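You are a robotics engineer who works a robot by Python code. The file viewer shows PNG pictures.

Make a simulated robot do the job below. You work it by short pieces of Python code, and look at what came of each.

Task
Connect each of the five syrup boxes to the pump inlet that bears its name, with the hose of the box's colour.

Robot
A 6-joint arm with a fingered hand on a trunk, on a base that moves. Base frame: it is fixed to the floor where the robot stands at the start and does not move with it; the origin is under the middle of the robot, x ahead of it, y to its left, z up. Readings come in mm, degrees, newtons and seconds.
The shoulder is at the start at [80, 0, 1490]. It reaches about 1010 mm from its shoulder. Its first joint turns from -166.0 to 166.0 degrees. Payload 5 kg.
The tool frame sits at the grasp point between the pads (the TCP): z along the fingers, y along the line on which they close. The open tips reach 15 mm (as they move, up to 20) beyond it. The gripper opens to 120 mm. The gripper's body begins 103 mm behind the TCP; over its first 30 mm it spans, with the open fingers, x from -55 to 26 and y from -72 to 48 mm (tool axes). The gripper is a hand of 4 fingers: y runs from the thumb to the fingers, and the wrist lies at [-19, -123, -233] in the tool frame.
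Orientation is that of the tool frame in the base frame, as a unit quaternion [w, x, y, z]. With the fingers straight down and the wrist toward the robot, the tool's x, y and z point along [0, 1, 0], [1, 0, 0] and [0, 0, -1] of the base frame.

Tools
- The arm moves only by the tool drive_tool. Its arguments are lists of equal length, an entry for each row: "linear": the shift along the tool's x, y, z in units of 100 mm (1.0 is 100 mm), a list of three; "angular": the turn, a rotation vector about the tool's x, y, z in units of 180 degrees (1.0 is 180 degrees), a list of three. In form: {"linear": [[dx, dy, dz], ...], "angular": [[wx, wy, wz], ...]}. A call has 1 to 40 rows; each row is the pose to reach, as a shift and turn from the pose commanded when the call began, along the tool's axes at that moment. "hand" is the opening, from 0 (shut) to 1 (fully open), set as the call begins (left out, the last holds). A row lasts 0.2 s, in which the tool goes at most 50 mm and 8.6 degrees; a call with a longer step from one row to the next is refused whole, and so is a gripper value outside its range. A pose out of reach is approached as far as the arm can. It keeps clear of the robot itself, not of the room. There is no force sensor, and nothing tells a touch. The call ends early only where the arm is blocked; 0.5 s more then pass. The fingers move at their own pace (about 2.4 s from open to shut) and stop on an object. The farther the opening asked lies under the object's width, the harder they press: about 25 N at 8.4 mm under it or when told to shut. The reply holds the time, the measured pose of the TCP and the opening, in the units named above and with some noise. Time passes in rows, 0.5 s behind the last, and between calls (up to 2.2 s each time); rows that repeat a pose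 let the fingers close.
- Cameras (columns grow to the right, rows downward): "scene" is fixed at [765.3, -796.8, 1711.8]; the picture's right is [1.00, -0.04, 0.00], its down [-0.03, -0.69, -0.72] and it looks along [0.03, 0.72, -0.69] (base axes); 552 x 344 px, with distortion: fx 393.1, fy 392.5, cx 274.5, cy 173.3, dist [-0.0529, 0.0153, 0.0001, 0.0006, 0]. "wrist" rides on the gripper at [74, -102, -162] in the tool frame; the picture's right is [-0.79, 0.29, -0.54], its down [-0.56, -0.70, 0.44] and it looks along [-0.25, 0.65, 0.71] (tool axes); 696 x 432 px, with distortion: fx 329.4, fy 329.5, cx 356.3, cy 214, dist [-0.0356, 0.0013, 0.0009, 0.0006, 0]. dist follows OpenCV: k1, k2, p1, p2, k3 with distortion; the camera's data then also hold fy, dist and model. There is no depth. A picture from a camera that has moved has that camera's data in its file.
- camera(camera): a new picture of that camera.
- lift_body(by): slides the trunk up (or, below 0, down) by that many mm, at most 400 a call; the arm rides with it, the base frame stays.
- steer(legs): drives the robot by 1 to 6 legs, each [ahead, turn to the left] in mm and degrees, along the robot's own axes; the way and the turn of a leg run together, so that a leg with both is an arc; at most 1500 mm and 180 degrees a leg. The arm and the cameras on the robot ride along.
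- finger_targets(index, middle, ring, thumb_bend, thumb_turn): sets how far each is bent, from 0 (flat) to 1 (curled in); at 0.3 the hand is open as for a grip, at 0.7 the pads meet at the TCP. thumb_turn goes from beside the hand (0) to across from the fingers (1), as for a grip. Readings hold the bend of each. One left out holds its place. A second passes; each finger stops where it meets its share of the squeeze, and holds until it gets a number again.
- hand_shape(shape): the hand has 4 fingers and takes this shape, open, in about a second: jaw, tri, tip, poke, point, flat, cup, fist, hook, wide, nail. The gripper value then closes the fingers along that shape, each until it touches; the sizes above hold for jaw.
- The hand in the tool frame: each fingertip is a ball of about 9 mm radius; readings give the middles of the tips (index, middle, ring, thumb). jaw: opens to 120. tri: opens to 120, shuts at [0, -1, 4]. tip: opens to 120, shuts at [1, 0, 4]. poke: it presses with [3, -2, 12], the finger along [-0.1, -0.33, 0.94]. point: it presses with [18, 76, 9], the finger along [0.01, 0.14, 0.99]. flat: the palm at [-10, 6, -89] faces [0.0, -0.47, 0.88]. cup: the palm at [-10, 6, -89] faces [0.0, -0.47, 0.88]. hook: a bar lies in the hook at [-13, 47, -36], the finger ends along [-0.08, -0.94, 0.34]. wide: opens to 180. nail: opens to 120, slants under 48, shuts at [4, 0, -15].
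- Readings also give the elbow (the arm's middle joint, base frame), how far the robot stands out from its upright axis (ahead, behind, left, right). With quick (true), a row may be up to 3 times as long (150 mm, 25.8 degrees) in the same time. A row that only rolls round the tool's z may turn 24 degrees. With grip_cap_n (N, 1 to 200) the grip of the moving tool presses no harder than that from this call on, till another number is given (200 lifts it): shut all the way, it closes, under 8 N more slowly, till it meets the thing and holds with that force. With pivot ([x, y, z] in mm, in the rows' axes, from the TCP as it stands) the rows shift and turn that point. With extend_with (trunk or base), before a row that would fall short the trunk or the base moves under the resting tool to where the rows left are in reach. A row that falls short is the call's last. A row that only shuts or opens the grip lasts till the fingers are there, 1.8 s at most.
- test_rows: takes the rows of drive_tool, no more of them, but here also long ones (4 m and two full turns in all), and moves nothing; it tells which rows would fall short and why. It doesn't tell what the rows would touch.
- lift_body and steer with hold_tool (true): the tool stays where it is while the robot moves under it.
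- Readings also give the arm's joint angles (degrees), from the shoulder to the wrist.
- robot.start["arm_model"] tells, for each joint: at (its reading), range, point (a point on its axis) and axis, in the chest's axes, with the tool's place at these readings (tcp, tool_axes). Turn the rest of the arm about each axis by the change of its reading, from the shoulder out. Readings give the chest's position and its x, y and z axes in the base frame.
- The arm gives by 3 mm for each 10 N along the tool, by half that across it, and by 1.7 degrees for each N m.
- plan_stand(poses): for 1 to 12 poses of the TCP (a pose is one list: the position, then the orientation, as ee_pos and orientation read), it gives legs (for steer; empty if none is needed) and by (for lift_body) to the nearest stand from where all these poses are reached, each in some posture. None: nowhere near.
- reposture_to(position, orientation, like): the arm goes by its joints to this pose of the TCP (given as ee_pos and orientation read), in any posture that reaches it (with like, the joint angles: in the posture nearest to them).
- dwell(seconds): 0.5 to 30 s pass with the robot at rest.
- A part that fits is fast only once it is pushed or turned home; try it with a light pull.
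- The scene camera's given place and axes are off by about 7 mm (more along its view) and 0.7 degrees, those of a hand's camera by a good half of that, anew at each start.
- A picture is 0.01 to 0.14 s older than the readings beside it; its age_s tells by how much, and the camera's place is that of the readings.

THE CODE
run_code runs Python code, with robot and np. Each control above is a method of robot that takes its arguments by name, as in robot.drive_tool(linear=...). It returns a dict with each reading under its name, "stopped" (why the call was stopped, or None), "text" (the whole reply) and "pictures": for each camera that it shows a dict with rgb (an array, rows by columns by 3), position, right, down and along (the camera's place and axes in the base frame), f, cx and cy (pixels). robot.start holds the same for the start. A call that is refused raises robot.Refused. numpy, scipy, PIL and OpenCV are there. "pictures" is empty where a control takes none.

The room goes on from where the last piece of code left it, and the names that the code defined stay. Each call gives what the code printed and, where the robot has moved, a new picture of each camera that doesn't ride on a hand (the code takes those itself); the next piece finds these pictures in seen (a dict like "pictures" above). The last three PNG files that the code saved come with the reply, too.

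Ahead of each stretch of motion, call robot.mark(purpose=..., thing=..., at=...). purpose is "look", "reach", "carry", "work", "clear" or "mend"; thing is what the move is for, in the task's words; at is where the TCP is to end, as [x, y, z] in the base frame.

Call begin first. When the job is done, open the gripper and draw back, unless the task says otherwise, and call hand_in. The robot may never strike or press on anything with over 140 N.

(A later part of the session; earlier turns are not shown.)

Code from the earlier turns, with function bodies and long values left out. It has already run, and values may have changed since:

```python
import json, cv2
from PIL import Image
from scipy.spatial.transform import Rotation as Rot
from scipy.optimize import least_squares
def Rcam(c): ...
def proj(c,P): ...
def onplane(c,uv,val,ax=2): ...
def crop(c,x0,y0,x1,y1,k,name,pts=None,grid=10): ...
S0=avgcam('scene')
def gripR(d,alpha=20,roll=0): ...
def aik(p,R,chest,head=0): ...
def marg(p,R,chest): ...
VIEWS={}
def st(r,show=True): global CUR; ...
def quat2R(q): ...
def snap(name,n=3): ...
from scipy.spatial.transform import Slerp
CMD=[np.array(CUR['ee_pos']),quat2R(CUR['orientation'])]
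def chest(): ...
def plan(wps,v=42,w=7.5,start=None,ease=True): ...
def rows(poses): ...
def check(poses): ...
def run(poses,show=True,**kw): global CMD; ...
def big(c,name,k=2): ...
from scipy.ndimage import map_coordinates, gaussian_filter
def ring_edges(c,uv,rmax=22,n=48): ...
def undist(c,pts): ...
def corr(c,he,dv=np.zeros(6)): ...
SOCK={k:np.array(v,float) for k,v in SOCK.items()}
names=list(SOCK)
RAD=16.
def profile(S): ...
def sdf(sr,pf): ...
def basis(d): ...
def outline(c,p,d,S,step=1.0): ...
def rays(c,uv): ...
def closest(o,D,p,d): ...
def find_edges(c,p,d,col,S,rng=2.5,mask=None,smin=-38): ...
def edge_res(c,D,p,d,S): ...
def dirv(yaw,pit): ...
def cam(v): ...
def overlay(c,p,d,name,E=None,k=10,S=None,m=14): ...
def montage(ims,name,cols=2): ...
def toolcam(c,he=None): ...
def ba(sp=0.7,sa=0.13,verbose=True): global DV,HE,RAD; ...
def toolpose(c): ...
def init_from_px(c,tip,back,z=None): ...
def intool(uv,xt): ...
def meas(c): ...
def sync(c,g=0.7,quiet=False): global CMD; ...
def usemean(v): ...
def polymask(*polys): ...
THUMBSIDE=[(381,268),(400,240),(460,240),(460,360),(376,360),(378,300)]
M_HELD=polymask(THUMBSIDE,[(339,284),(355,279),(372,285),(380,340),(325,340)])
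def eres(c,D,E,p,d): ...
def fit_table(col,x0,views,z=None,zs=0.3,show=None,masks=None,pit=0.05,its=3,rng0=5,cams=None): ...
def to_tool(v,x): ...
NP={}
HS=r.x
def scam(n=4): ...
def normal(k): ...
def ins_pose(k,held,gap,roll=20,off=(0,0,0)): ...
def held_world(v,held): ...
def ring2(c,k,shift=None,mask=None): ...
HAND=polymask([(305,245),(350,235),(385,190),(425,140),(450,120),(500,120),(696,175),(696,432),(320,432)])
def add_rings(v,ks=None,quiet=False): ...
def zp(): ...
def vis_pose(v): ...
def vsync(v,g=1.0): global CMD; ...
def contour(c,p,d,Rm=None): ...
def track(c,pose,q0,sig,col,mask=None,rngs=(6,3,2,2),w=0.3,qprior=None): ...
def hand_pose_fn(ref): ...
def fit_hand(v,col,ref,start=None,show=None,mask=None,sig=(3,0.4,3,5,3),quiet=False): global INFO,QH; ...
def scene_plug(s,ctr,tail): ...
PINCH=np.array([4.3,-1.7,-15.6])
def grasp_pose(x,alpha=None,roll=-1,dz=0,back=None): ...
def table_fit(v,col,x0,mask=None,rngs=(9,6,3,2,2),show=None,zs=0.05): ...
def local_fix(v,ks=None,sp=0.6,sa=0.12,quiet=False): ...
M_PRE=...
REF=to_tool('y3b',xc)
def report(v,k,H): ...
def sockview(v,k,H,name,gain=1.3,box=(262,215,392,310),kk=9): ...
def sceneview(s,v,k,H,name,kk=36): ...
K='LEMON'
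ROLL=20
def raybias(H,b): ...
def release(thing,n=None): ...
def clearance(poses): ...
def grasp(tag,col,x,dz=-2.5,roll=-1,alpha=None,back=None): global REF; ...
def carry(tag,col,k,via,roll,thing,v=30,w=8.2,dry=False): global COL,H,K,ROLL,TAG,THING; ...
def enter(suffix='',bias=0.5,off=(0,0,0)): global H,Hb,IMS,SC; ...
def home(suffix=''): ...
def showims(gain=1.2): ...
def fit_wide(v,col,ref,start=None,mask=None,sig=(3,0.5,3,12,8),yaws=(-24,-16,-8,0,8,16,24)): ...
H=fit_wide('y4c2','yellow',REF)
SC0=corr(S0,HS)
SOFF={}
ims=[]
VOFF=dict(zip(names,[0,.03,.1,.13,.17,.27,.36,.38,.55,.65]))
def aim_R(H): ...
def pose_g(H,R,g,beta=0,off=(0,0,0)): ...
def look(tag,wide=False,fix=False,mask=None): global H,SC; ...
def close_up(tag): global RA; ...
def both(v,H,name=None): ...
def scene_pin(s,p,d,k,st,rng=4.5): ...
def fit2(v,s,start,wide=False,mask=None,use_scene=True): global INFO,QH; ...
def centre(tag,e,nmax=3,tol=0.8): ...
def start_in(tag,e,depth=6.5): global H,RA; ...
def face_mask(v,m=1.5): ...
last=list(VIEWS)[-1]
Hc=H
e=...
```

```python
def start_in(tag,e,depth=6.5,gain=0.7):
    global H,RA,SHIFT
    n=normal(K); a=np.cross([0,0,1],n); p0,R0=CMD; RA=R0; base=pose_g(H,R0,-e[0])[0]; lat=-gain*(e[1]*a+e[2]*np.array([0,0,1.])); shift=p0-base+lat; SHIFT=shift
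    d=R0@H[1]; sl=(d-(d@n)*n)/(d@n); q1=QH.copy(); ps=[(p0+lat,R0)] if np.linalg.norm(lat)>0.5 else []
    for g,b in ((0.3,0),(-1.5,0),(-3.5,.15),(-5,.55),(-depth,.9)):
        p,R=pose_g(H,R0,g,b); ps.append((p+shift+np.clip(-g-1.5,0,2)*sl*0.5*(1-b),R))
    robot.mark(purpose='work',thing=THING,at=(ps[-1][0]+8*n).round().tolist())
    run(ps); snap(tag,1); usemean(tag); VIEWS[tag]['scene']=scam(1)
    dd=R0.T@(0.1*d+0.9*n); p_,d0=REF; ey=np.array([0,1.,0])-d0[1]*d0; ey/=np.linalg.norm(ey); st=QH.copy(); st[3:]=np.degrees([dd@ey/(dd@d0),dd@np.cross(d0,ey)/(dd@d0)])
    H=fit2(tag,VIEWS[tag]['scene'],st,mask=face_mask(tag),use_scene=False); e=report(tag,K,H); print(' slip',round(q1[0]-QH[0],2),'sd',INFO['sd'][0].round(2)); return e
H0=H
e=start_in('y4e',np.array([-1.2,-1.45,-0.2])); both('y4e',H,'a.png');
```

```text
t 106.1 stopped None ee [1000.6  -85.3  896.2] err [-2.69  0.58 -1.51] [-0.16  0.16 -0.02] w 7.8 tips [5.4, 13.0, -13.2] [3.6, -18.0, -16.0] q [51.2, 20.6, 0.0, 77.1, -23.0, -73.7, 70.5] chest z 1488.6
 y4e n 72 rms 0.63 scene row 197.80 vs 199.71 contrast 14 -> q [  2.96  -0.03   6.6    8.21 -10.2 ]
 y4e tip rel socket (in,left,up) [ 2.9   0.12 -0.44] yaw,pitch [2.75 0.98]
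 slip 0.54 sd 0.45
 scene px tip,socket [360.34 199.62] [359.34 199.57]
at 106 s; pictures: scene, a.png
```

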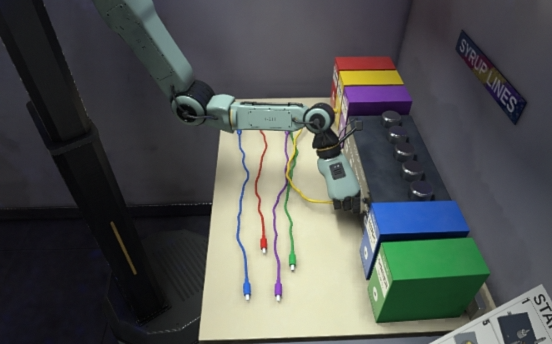

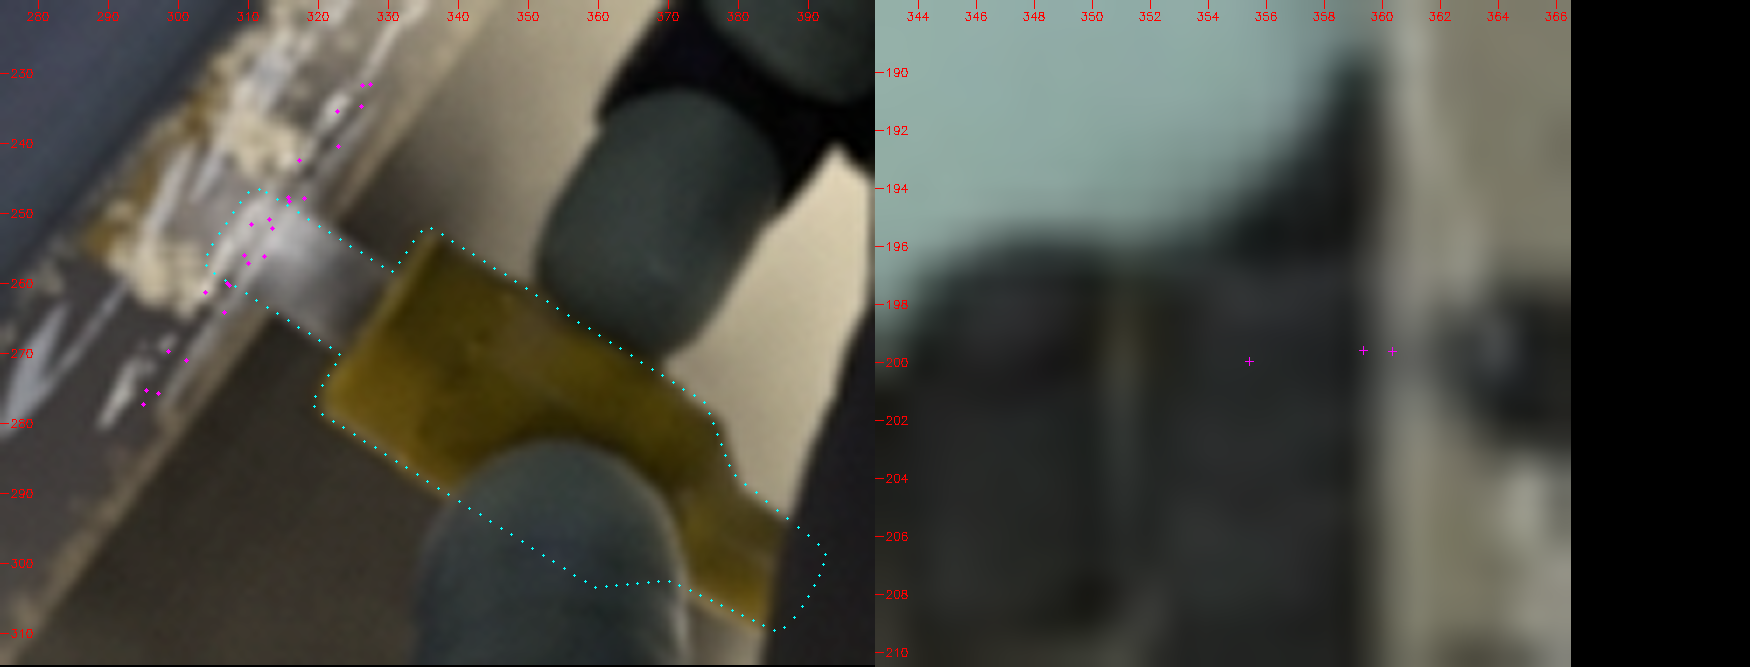

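```python
def push_home(tag,g0=-6.5,gend=-22.5,pull=True):
    global PH
    n=normal(K); p0,R0=CMD; RN=ins_pose(K,REF,0,ROLL)[1]; sl=Slerp([0,1],Rot.from_matrix([R0,RN])); Pm=H[0]-((H[0]-PINCH)@H[1])*H[1]
    p,d=held_world(list(VIEWS)[-1],H); off=(p+14*d-np.linalg.norm(H[0]+14*H[1]-Pm)*d)-SOCK[K]; off-=(off@n)*n
    W0=p0+R0@Pm-0.6*off
    def PH(g,f=1):
        R=sl(f).as_matrix(); return W0+(g0-g)*n-R@Pm,R
    ps=[PH(g,f) for g,f in ((g0-2,.3),(g0-4.5,.65),(g0-7.5,1),(-17,1),(-20,1),(gend,1))]
    run(ps,grip_cap_n=30); snap(tag+'f',1); usemean(tag+'f'); ims=[tag+'f']
    if pull: run([PH(g) for g in (-18,-14,-10)],grip_cap_n=5); snap(tag+'g',1); usemean(tag+'g'); ims.append(tag+'g')
    montage([sockview(v,K,REF,None,gain=1.4,box=(285,225,400,315),kk=8) for v in ims],'a.png')
push_home('y4')
```

```text
t 107.5 stopped None ee [1013.5  -85.1  895.7] err [-6.58  0.21 -2.61] [-0.04  0.5  -0.02] w 5.5 tips [5.4, 11.9, -13.4] [1.6, -16.6, -15.4] q [48.6, 20.1, 0.0, 75.7, -29.0, -71.3, 88.5] chest z 1489.7
t 108.6 stopped None ee [1010.   -84.2  897.9] err [ 2.42  0.91 -0.41] [-0.21  0.24  0.28] w 6.3 tips [5.1, 11.3, -12.7] [4.4, -17.9, -16.2] q [48.8, 18.9, 0.0, 77.5, -28.7, -71.4, 87.9] chest z 1489.2
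at 109 s; pictures: scene, a.png
```

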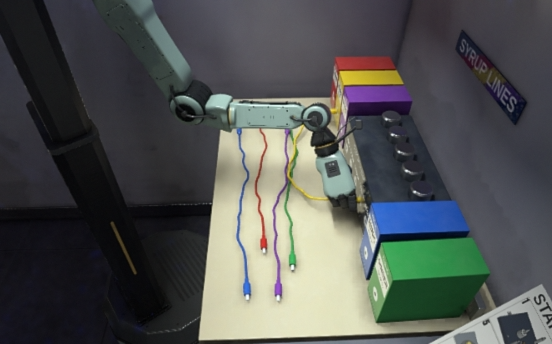

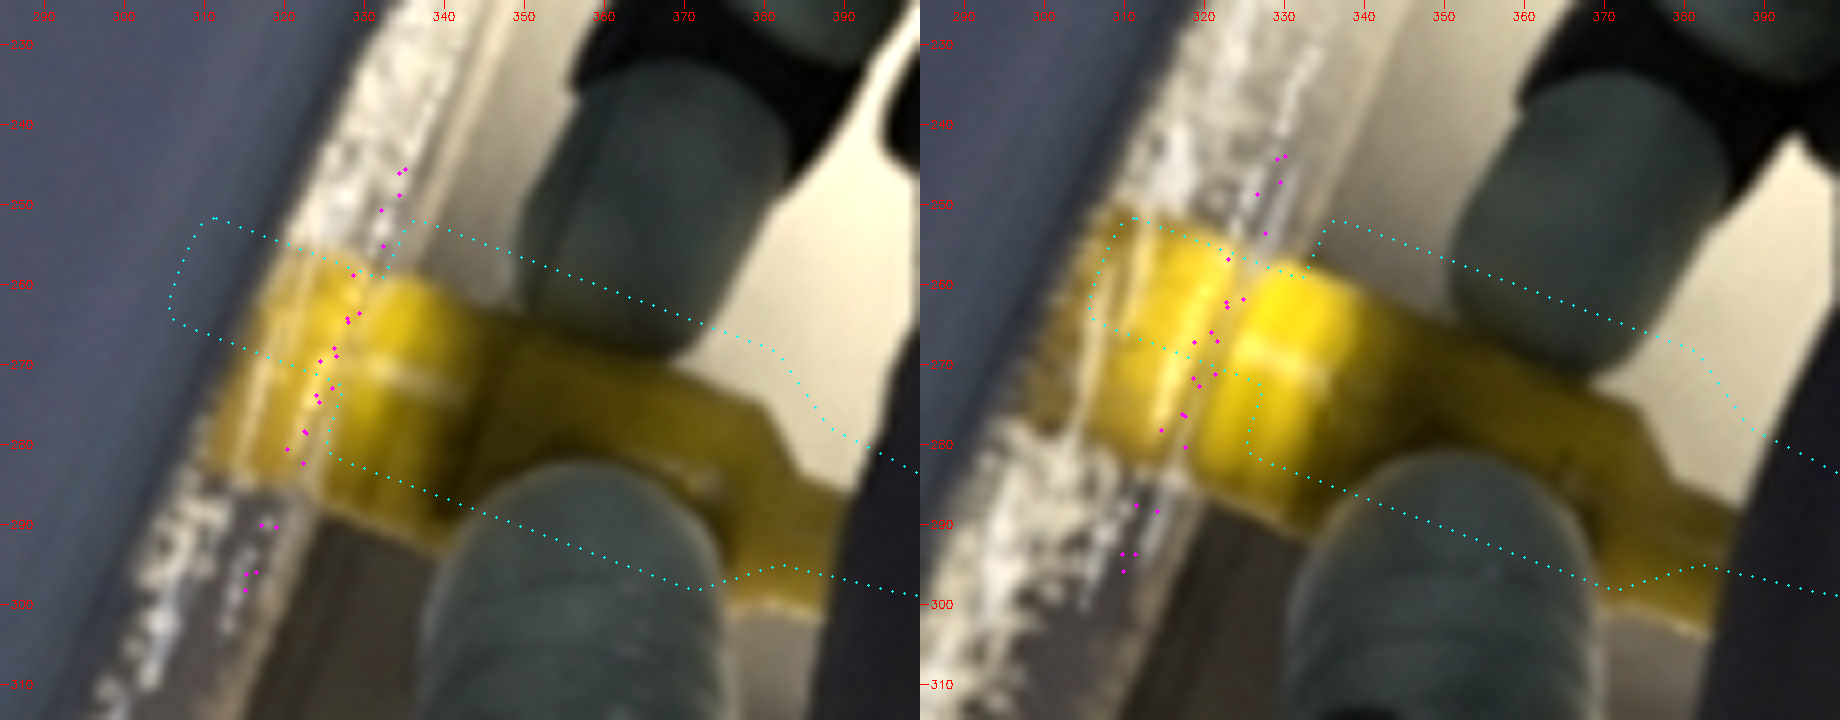

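```python
release('yellow hose at the LEMON inlet')
def topview(s,name,z=None,k=1.3):
    xs=np.arange(600,1100,1/k); ys=np.arange(560,-440,-1/k); Y,Xg=np.meshgrid(ys,xs[::-1]); P=np.stack([Xg.ravel(),Y.ravel(),np.full(Xg.size,z or zp()-3)],1); U=proj(s,P).astype(np.float32)
    im=cv2.remap(s['rgb'],U[:,0].reshape(Xg.shape),U[:,1].reshape(Xg.shape),cv2.INTER_CUBIC)
    for y in range(-400,560,100): X_=int((560-y)*k); cv2.line(im,(X_,im.shape[0]-10),(X_,im.shape[0]),(255,0,0),1); cv2.putText(im,str(y),(X_-14,im.shape[0]-14),0,.45,(255,0,0),1)
    for x in range(700,1100,100): Y_=int((1100-x)*k); cv2.line(im,(0,Y_),(10,Y_),(255,0,0),1); cv2.putText(im,str(x),(12,Y_+4),0,.45,(255,0,0),1)
    Image.fromarray(im).save(name)
s=scam(4); topview(s,'a.png'); crop(s,225,90,385,310,6,'b.png')
```

```text
t 110.2 stopped None ee [986.3 -83.9 936.2] err [-1.28  1.24 -0.11] [-0.08  0.25  0.19] w 32.9 tips [3.1, 26.4, -14.2] [3.0, -25.5, -16.3] q [49.4, 16.0, 0.0, 88.4, -27.4, -78.2, 83.6] chest z 1489.2
at 110 s; pictures: scene, a.png, b.png
```

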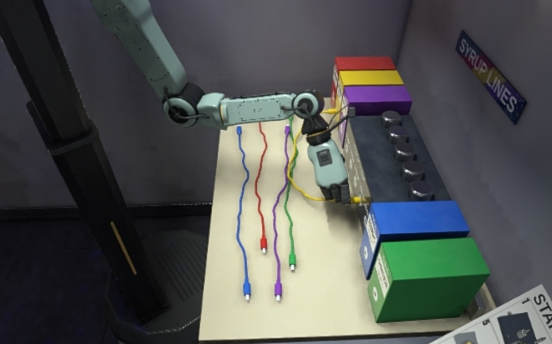

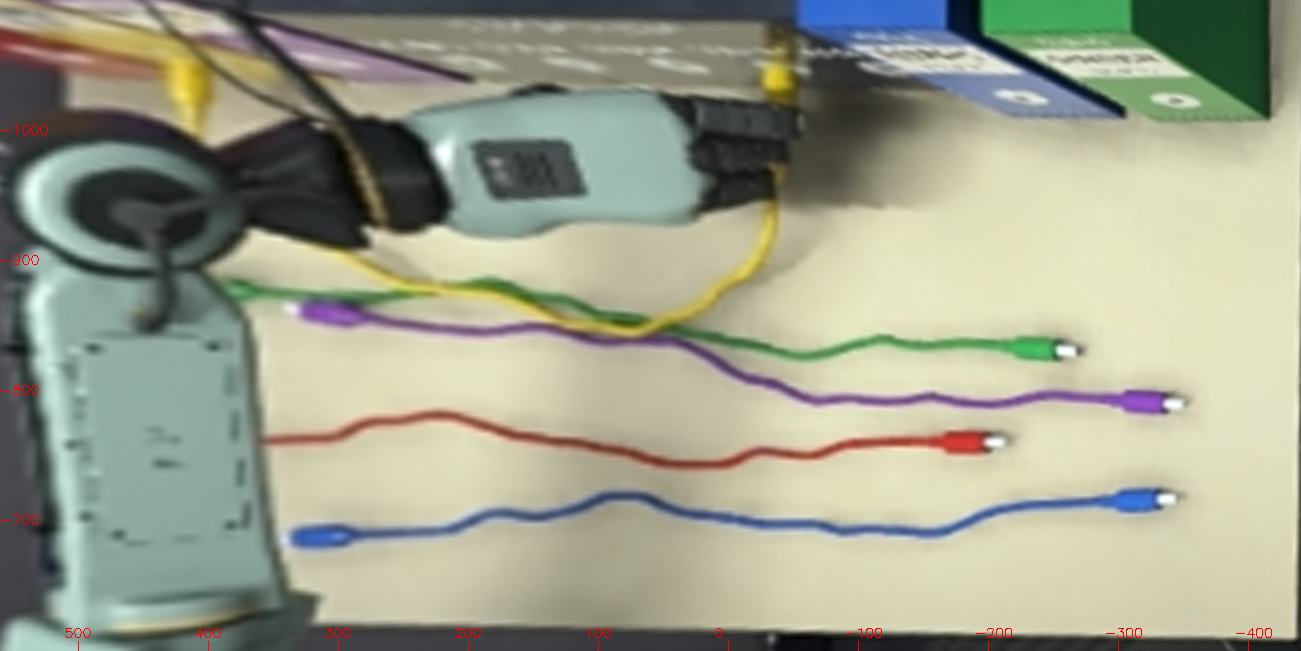

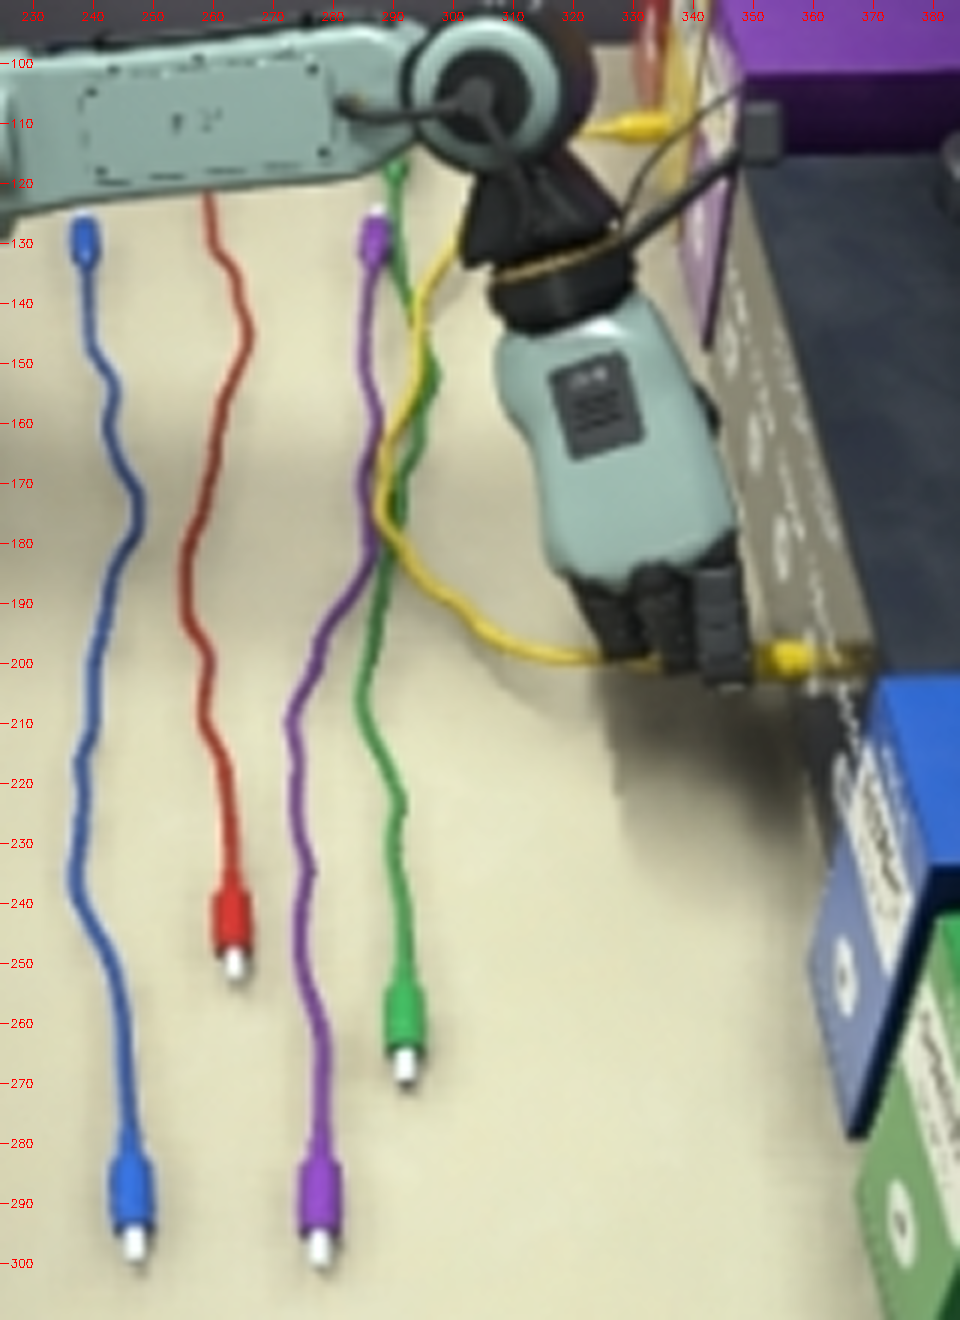

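```python
x=table_fit('y4a','green',NP['green'],HAND); print(scene_plug(s,(292,259.3),(291.5,245)))
gp,gR=grasp_pose(x,alpha=21)
ps=plan([((930,-130,925),gripR(dirv(-32,0),22,3)),(gp+[8,12,48],gripR(dirv(x[3]+10,0),21,0)),(gp+[0,5,36],gR)],v=45,w=8.2); check(ps); clearance(ps); check([(gp,gR)])
for rl in (0,5,10): check([ins_pose('GINGER',REF,40,rl),ins_pose('GINGER',REF,-22,rl)]); clearance([ins_pose('GINGER',REF,-14,rl)])
print(robot.test_rows(**rows(ps+[(gp,gR)]))['text'])
```

```text
y4a green [ 827.79 -253.76  859.26  -95.47    0.  ] moved [-2.29  0.13  0.   -1.32] n 106 28 rms 0.53
[ 831.08 -254.18  859.26  -93.14    0.  ]
13 rows; q min [  49.   16.   30.  -40. -107.   88.] max [ 62.  43.  88. -30. -80. 165.] end [  62.   43.   30.  -31. -103.  165.]
 clearance (np.float64(39.7), 'row', 0, 'pt', (3, -45, -26), 'box', 2)
1 rows; q min [nan nan nan nan nan nan] max [nan nan nan nan nan nan] end [nan nan nan nan nan nan]
2 rows; q min [ 73.  31.  35. -27. -48.  64.] max [ 77.  42.  56. -20. -41.  74.] end [ 73.  42.  35. -27. -41.  74.]
 clearance (np.float64(7.4), 'row', 0, 'pt', (3, -45, -26), 'box', 1)
2 rows; q min [ 75.  33.  31. -20. -51.  61.] max [ 79.  45.  54. -14. -42.  70.] end [ 75.  45.  31. -20. -42.  70.]
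 clearance (np.float64(7.4), 'row', 0, 'pt', (3, -45, -26), 'box', 1)
2 rows; q min [ 76.  35.  24. -14. -54.  58.] max [ 80.  49.  51.  -9. -42.  66.] end [ 76.  49.  24. -14. -42.  66.]
 clearance (np.float64(7.5), 'row', 0, 'pt', (3, -45, -26), 'box', 1)
would fall short: row 14 (row 14: joint 6 at its end (1 is at the shoulder); short by 18.0 mm and 0.0 degrees; the last pose is in reach with the trunk moved by -50.0 mm; with extend_with the robot looks for a place from which the rows are in reach)
fingertips at the last pose, as now bent (base frame): [[801.0, -231.0, 859.0], [834.0, -204.0, 892.0], [841.0, -182.0, 893.0], [853.0, -235.0, 859.0]]
at 110 s; pictures: scene
```

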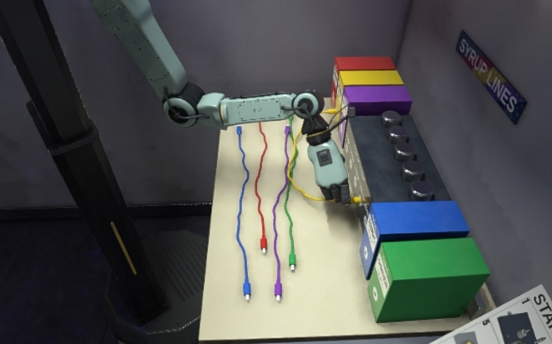

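```python
ch,hd=chest()
xp=np.r_[NP['purple'][:2]+[-1,0],zp(),-94,0]
for dz in (-30,-45,-60,-75,-90):
    out=[]
    for xx in (x,xp):
        g_,R_=grasp_pose(xx,alpha=21,dz=-2.5)
        for up in (0,36):
            s_=aik(g_+[0,0,up],R_,ch+[0,0,dz],hd); out.append(s_[1][[3,5,6]].round() if s_ else None)
    print(dz,out)
```

```text
-30 [array([ 22., -99., 167.]), array([  40., -109.,  161.]), None, array([  35., -102.,  154.])]
-45 [array([  32., -104.,  164.]), array([  44., -112.,  159.]), array([ 25., -97., 158.]), array([  41., -105.,  152.])]
-60 [array([  38., -108.,  162.]), array([  48., -115.,  157.]), array([  33., -101.,  155.]), array([  45., -108.,  150.])]
-75 [array([  43., -111.,  160.]), array([  51., -117.,  155.]), array([  39., -104.,  153.]), array([  48., -111.,  148.])]
-90 [array([  47., -114.,  158.]), array([  54., -120.,  153.]), array([  43., -107.,  150.]), array([  52., -113.,  146.])]
at 110 s; pictures: none, as the robot has not moved
```

```python
robot.mark(purpose='reach',thing='green hose, near plug',at=gp.round().tolist())
r=st(robot.lift_body(by=-45,hold_tool=True)); CMD=[np.array(r['ee_pos']),quat2R(r['orientation'])]
ps=plan([((930,-130,920),gripR(dirv(-32,0),22,3)),(gp+[8,8,42],gripR(dirv(x[3]+12,0),21,0)),(gp+[0,4,33],gR)],v=45,w=8.2); q=check(ps); clearance(ps); check([(gp,gR)])
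assert np.abs(q[:,4]).max()<114.5
run(ps,hand=0.25); c=snap('g1a',2); local_fix('g1a'); x=table_fit('g1a','green',x,M_PRE,show='a.png'); big(c,'b.png')
```

```text
{'stopped': None, 'time': 111.5, 'ee_pos': [985.9, -84.1, 936.6], 'orientation': [-0.039, 0.981, -0.019, 0.187], 'gripper_width': 32.7, 'fingertips': [[3.1, 26.4, -14.2], [-12.7, -3.6, -55.8], [-33.3, -9.3, -65.5], [2.3, -26.4, -16.2]], 'joint angles': [49.4, 17.2, 0.0, 93.9, -26.9, -84.2, 80.4], 'robot x, y, heading': [346.2, 104.9, 34.2], 'chest position': [346.9, 106.4, 1446.7]}
13 rows; q min [  49.   17.   44.  -41. -112.   85.] max [ 62.  40.  93. -29. -86. 159.] end [  62.   40.   44.  -33. -112.  159.]
 clearance (np.float64(37.7), 'row', 12, 'pt', (3, -45, -26), 'box', 6)
1 rows; q min [  63.   44.   31.  -31. -104.  164.] max [  63.   44.   31.  -31. -104.  164.] end [  63.   44.   31.  -31. -104.  164.]
t 114.6 stopped None ee [ 828.  -232.2  876.6] err [0.53 0.03 0.41] [-0.03 -0.31 -0.18] w 31.1 tips [2.4, 24.7, -14.2] [3.1, -24.6, -17.0] q [62.3, 39.7, 0.0, 44.5, -32.5, -112.1, 159.6] chest z 1446.7
 rings g1a 
g1a green [ 827.8  -253.18  859.26  -94.73    0.  ] moved [0.02 0.59 0.   0.74] n 85 30 rms 0.44
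at 115 s; pictures: scene, a.png, b.png
```

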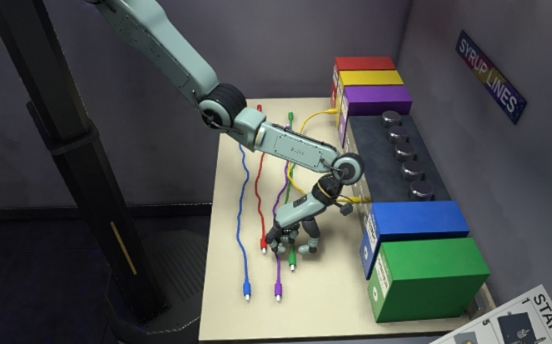

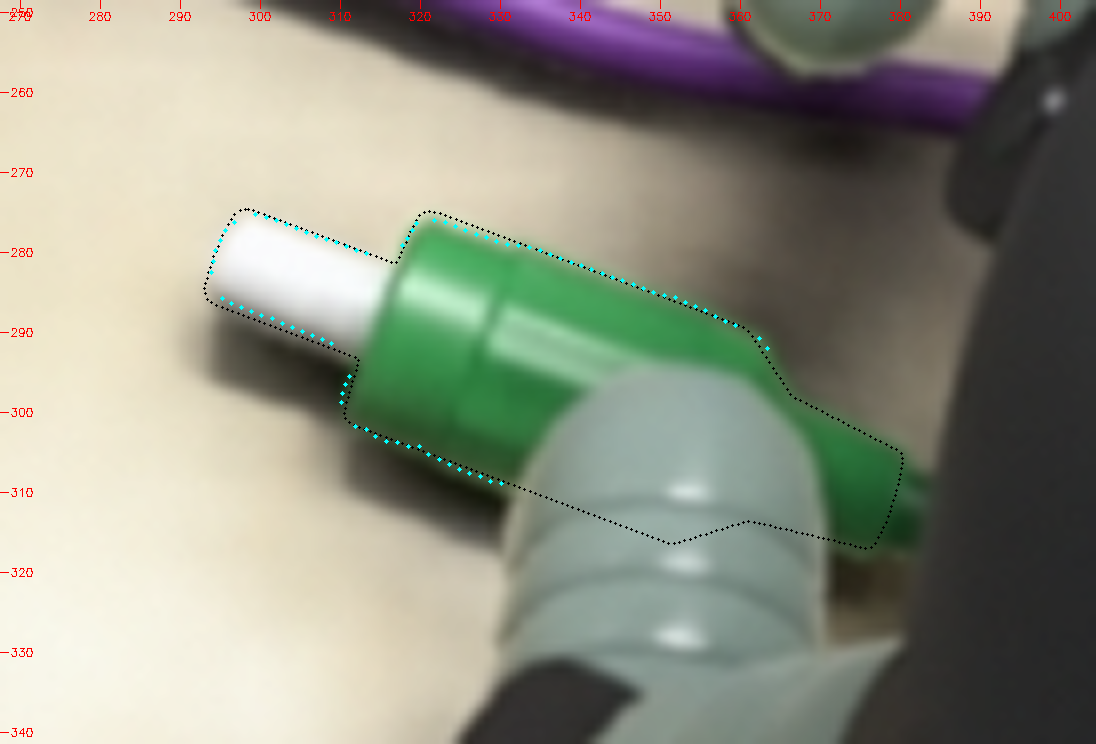

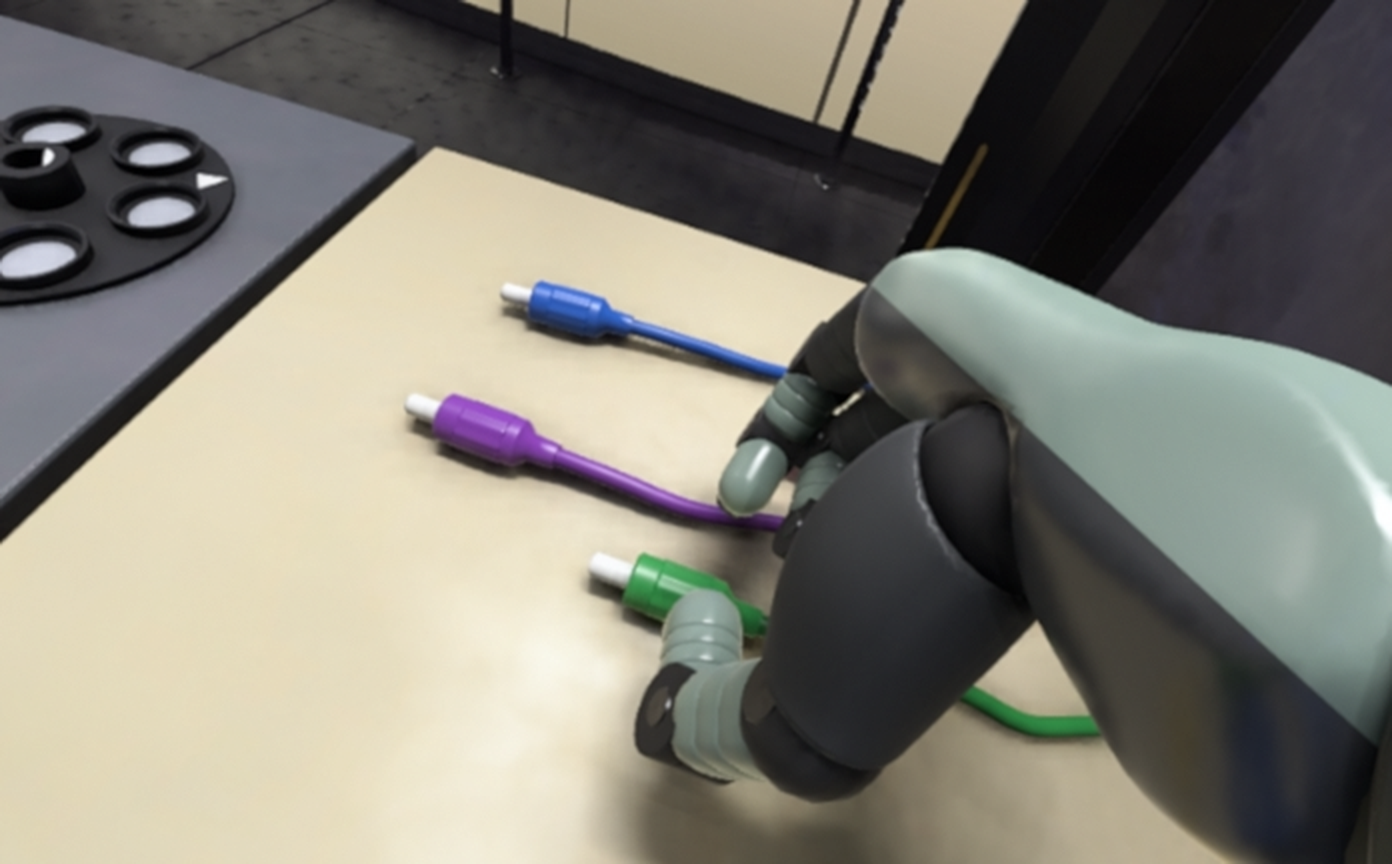

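```python
grasp('g1','green',x,alpha=21);
```

```text
vsync [ 0.41  1.12 -0.28] [-0.02 -0.29 -0.18]
t 115.7 stopped None ee [ 826.4 -235.8  845.6] err [-0.87 -0.15  4.91] [ 0.01  0.5  -0.09] w 32.0 tips [3.9, 23.2, -14.5] [3.1, -24.6, -17.0] q [62.6, 42.9, 0.0, 32.9, -32.0, -105.2, 163.0] chest z 1443.9
[[3.9, 23.2, -14.5], [-12.7, -3.6, -55.8], [-33.3, -9.3, -65.5], [3.1, -24.6, -17.0]]
t 121.2 stopped None ee [ 825.9 -237.   843.4] err [-1.37 -1.35  2.71] [-0.07  0.45  0.09] w 27.2 tips [4.3, 23.4, -16.8] [3.3, -16.0, -17.9] q [62.6, 43.0, 0.0, 32.6, -32.0, -105.1, 163.0] chest z 1443.7
 rings g1b 
g1b green [ 830.72 -251.66  859.26  -72.31    0.  ] moved [ 2.92  1.52  0.   22.42] n 27 6 rms 0.8
REF (array([19.81, -6.52, -9.03]), array([ 0.87, -0.38,  0.32])) pinch [  3.36   0.72 -15.17]
at 122 s; pictures: scene, a.png
```

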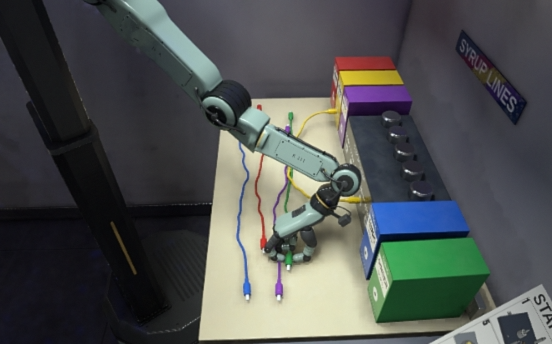

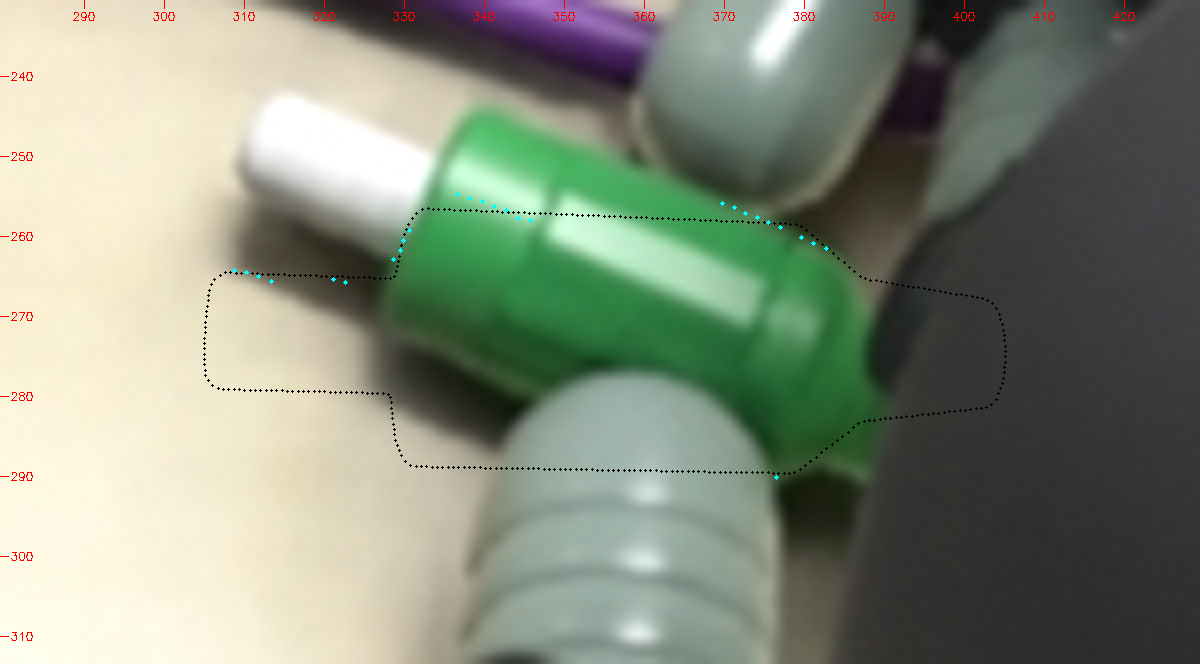

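```python
p0,R0=CMD
r=run([(p0+[0,0,3],R0)]*3,hand=0.0,grip_cap_n=12); c=snap('g1b2',1); usemean('g1b2')
def grip_fit(v,col,x,back=19):
    global REF
    best=None; a=np.cross([0,0,1],dirv(x[3],0)); x=np.array(x,float); x[2]=zp()
    for sh_ in (0,-4,4,-8,8):
        x0=x+np.r_[sh_*a,0,0]; pose=lambda q:(x0[:3]+q[:3],dirv(x0[3]+q[3],0)); q,info=track(cam(v),pose,np.zeros(4),(20,20,.05,8),col,M_HELD,(5,3,2))
        sc=info['n']/(0.5+info['rms'])
        if best is None or sc>best[0]: best=(sc,np.r_[x0[:3]+q[:3],x0[3]+q[3],0])
    xc=table_fit(v,col,best[1],M_HELD,rngs=(3,2,2),show='a.png'); REF=to_tool(v,xc); print('REF',REF,'pinch',REF[0]-back*REF[1]); return xc
xc=grip_fit('g1b2','green',x)
```

```text
t 123.1 stopped None ee [ 826.  -235.9  845.2] err [-1.27 -0.25  1.51] [-0.07  0.45  0.09] w 22.8 tips [4.2, 24.3, -16.3] [3.4, -13.3, -16.8] q [62.6, 42.5, 0.0, 33.9, -32.0, -105.5, 162.6] chest z 1444.2
g1b2 green [ 817.89 -252.28  859.26  -98.29    0.  ] moved [ 0.01 -0.02  0.    0.02] n 74 18 rms 0.33
REF (array([21.42,  7.38, -6.58]), array([0.93, 0.06, 0.36])) pinch [  3.74   6.19 -13.42]
at 123 s; pictures: scene, a.png
```

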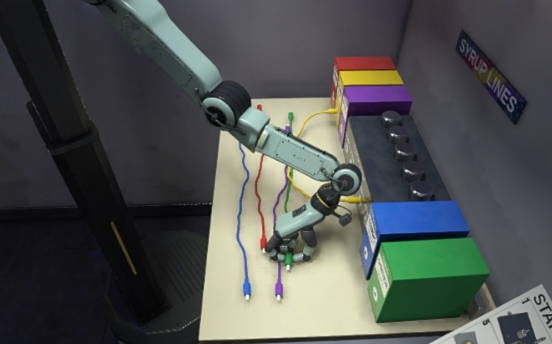

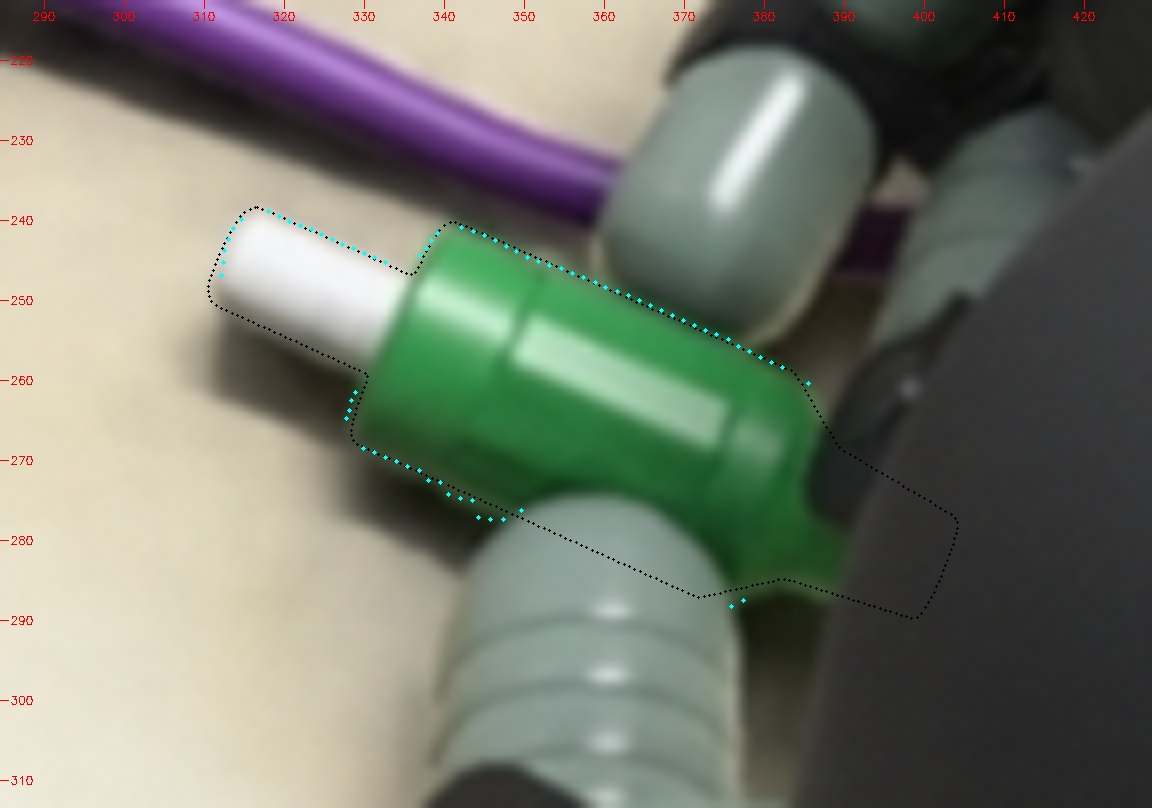

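```python
def ymid(v): t=VIEWS[v]['r']['fingertips']; return (t[0][1]+t[3][1])/2+0.2
def thumb_mask(v):
    dy=VIEWS[v]['r']['fingertips'][3][1]+18.8; o=np.array([0.55,-1.45])*dy
    return polymask(THUMBSIDE,(np.array([(339,284),(355,279),(372,285),(380,345),(325,345)])+o).round())
def fit2(v,s,start,wide=False,mask=None,use_scene=True):
    global QH,INFO
    pose=hand_pose_fn(REF); tc=toolcam(VIEWS[v]); mask=thumb_mask(v) if mask is None else mask; start=np.array(start,float)
    y0=ymid(v)-(REF[0]-((REF[0]-PINCH)@REF[1])*REF[1])[1]
    if wide:
        best=None
        for ya in (-24,-16,-8,0,8,16,24):
            q,info=track(tc,pose,[start[0],y0,start[2],ya,0],(3,0.7,3,12,12),COL,mask,rngs=(5,2.5),qprior=[0,y0,2,0,0]); sc=info['n']/(0.5+info['rms'])
            if best is None or sc>best[0]: best=(sc,q)
        start=best[1]
    else: y0=0.5*(y0+start[1])
    qp=start.copy(); qp[1]=y0
    q,INFO=track(tc,pose,start,(3,0.6,3,5,3),COL,mask,qprior=qp); H=pose(q); ST=10.5; vo=v0=con=0
    if s is not None and use_scene:
        vo,con=scene_pin(s,*held_world(v,H),K,ST,rng=4.5 if wide else 2.5)
        c=cam(v); M=Rcam(c).T@Rcam(tc); W=lambda P:c['position']+M@(P-tc['position'])
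        def feats(q):
            p,d=pose(q); a=proj(tc,[p+10*d,p-22*d]); return a,proj(s,W(p+ST*d))[1]
        a0,v0=feats(q); t=a0[0]-a0[1]; t/=np.linalg.norm(t); nn=np.array([-t[1],t[0]]); q0=q.copy()
        if con>15:
            def f(q):
                a,vv=feats(q); return np.r_[(a-a0)@nn/0.2,(a[0]-a0[0])@t/0.3,(vv-vo)/0.22,(q[1]-y0)/0.6,(q[3:]-q0[3:])/(12 if wide else 3)]
            q=least_squares(f,q,method='lm').x
    QH=q; print(f' {v} n {INFO["n"]} rms {INFO["rms"]:.2f} scene row {vo:.2f} vs {v0:.2f} contrast {con:.0f} -> q',q)
    return pose(q)
K,ROLL,COL,TAG,THING='GINGER',5,'green','g1','green hose, near plug to the GINGER box'
robot.mark(purpose='carry',thing=THING,at=ins_pose(K,REF,2,ROLL)[0].round().tolist())
p0,R0=CMD
r=run([(p0+[0,0,2],R0),(p0+[0,0,6],R0),(p0+[1,-2,14],R0),(p0+[4,-6,24],R0)]); snap('g1b3',1); usemean('g1b3')
H=fit2('g1b3',None,[0,0,1,0,0],wide=True); overlay(toolcam(VIEWS['g1b3']),*H,'a.png',INFO['E'],k=8,m=25);
```

```text
t 124.7 stopped None ee [ 831.8 -242.2  867.7] err [ 0.53 -0.55  0.01] [ 0.08  0.1  -0.01] w 8.4 tips [4.3, 11.2, -14.6] [3.1, -17.5, -17.1] q [62.9, 41.9, 0.0, 39.1, -32.7, -109.1, 159.7] chest z 1444.3
 g1b3 n 11 rms 0.48 scene row 0.00 vs 0.00 contrast 0 -> q [-0.   -9.11  3.57 -7.43  5.39]
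at 125 s; pictures: scene, a.png
```

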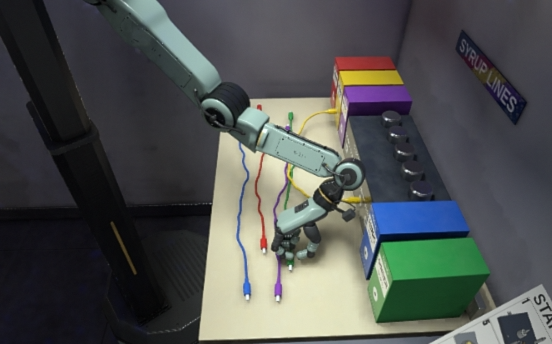

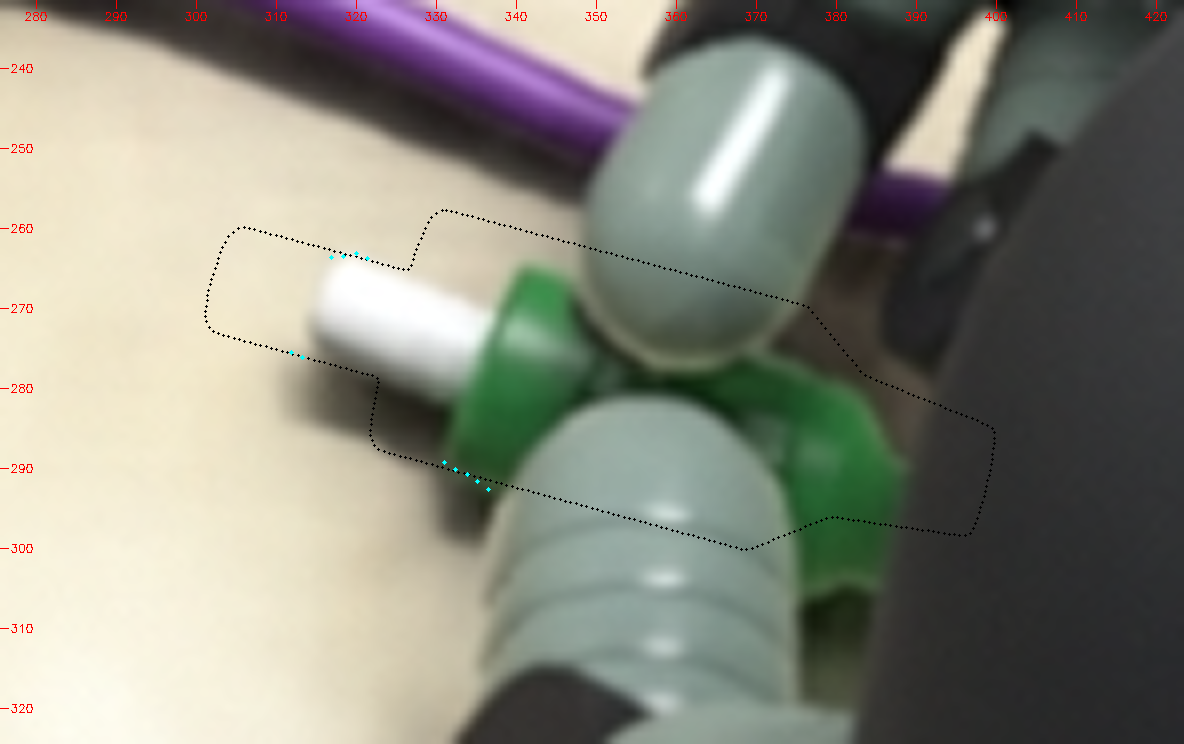

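```python
x=xc.copy(); gp,gR=grasp_pose(x,alpha=21); a=np.cross([0,0,1],dirv(x[3],0))
print('purple hose at',onplane(cam('g1b2'),(350,233),853.5),onplane(cam('g1b2'),(395,243),853.5),'gp',gp)
x2=x.copy(); x2[:2]+=(26*a)[:2]; x2[3]=-91; gp2,gR2=grasp_pose(x2,alpha=21)
robot.mark(purpose='mend',thing='green hose, near plug lying against the purple hose',at=gp2.round().tolist())
p0,R0=CMD
ps=[(p0+[-2,1,0],R0),(gp+[0,0,24],gR),(gp+[0,0,22],gR),(gp+[0,0,14],gR),(gp+[0,0,9.5],gR)]
ps+=plan([(gp+12*a+[0,0,9],gR),(gp2+6*a+[0,0,6],gR2),(gp2+2*a+[0,0,5],gR2)],v=9,start=ps[-1]); check(ps)
run(ps,hand=0.26,grip_cap_n=25); c=snap('g2a',2); usemean('g2a'); x=grip_fit('g2a','green',x2)
```

```text
purple hose at [ 794.49 -246.48  853.5 ] [ 791.16 -215.71  853.5 ] gp [ 818.44 -234.75  843.19]
10 rows; q min [  62.   40.   28.  -33. -112.  160.] max [  63.   46.   42.  -30. -102.  166.] end [  62.   44.   32.  -33. -103.  161.]
t 127.5 stopped None ee [ 843.  -238.6  847.6] err [-0.92  0.26 -0.59] [ 0.04  0.37 -0.08] w 31.5 tips [2.5, 25.8, -15.0] [2.9, -25.9, -15.6] q [61.7, 44.2, 0.0, 31.1, -33.1, -103.1, 160.9] chest z 1444.3
g2a green [ 837.92 -252.77  859.26  -90.72    0.  ] moved [0.01 0.01 0.   0.01] n 68 18 rms 0.27
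REF (array([17.95,  5.02, -5.44]), array([ 0.93, -0.01,  0.36])) pinch [  0.21   5.13 -12.26]
at 128 s; pictures: scene, a.png
```

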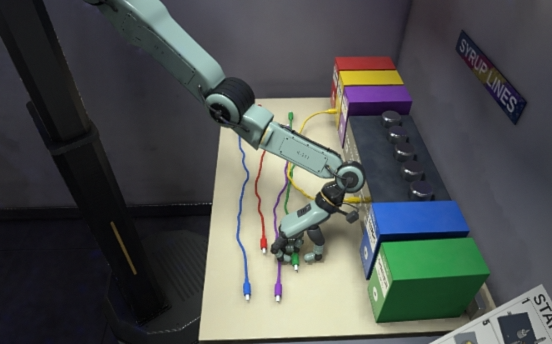

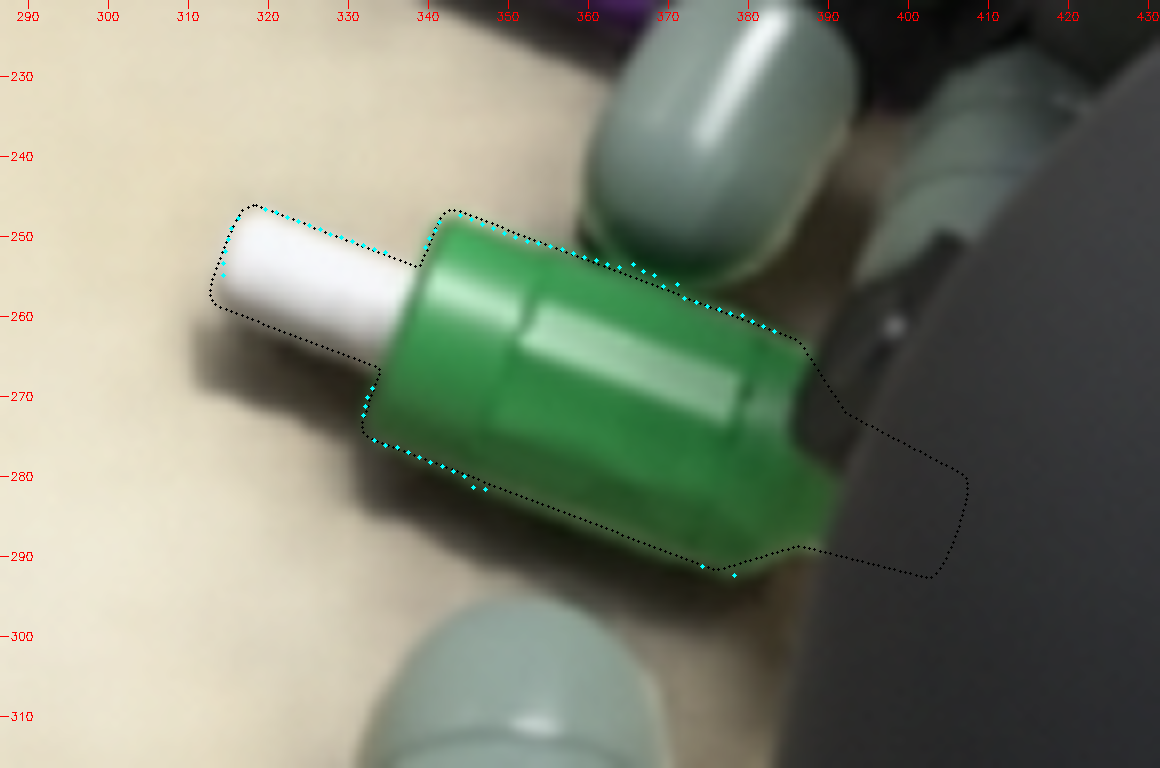

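```python
vsync('g2a',0.7); gp,gR=grasp_pose(x,alpha=21,dz=-2); a=np.cross([0,0,1],dirv(x[3],0))
r=run([(gp+1*a+[0,0,7],gR),(gp+1*a+[0,0,3],gR),(gp+1*a,gR)],hand=0.205); print(r['fingertips'])
r=run([tuple(CMD)]*2,hand=0.0,grip_cap_n=10); snap('g2b',1); usemean('g2b'); xc=grip_fit('g2b','green',x)
```

```text
vsync [-0.98  0.8  -0.56] [-0.02  0.34 -0.05]
t 128.6 stopped None ee [ 837.5 -236.6  844.6] err [ 0.34 -1.27  3.41] [-0.2  -0.13  0.06] w 25.3 tips [4.2, 22.9, -15.4] [2.2, -22.1, -16.9] q [61.6, 41.6, 0.0, 35.5, -33.5, -104.1, 159.7] chest z 1444.1
[[4.2, 22.9, -15.4], [-11.7, -4.2, -56.1], [-32.5, -8.3, -64.4], [2.2, -22.1, -16.9]]
t 130.9 stopped None ee [ 836.9 -235.4  843.8] err [-0.26 -0.07  2.61] [0.06 0.12 0.1 ] w 18.7 tips [4.2, 20.2, -14.8] [3.3, -12.8, -18.2] q [61.6, 41.6, 0.0, 35.4, -33.5, -104.2, 159.7] chest z 1444.0
g2b green [ 831.4  -253.07  859.26  -92.46    0.  ] moved [-0.01  0.01  0.   -0.05] n 86 31 rms 0.63
REF (array([22.22,  5.25, -6.74]), array([0.93, 0.03, 0.36])) pinch [  4.5    4.65 -13.57]
at 131 s; pictures: scene, a.png
```

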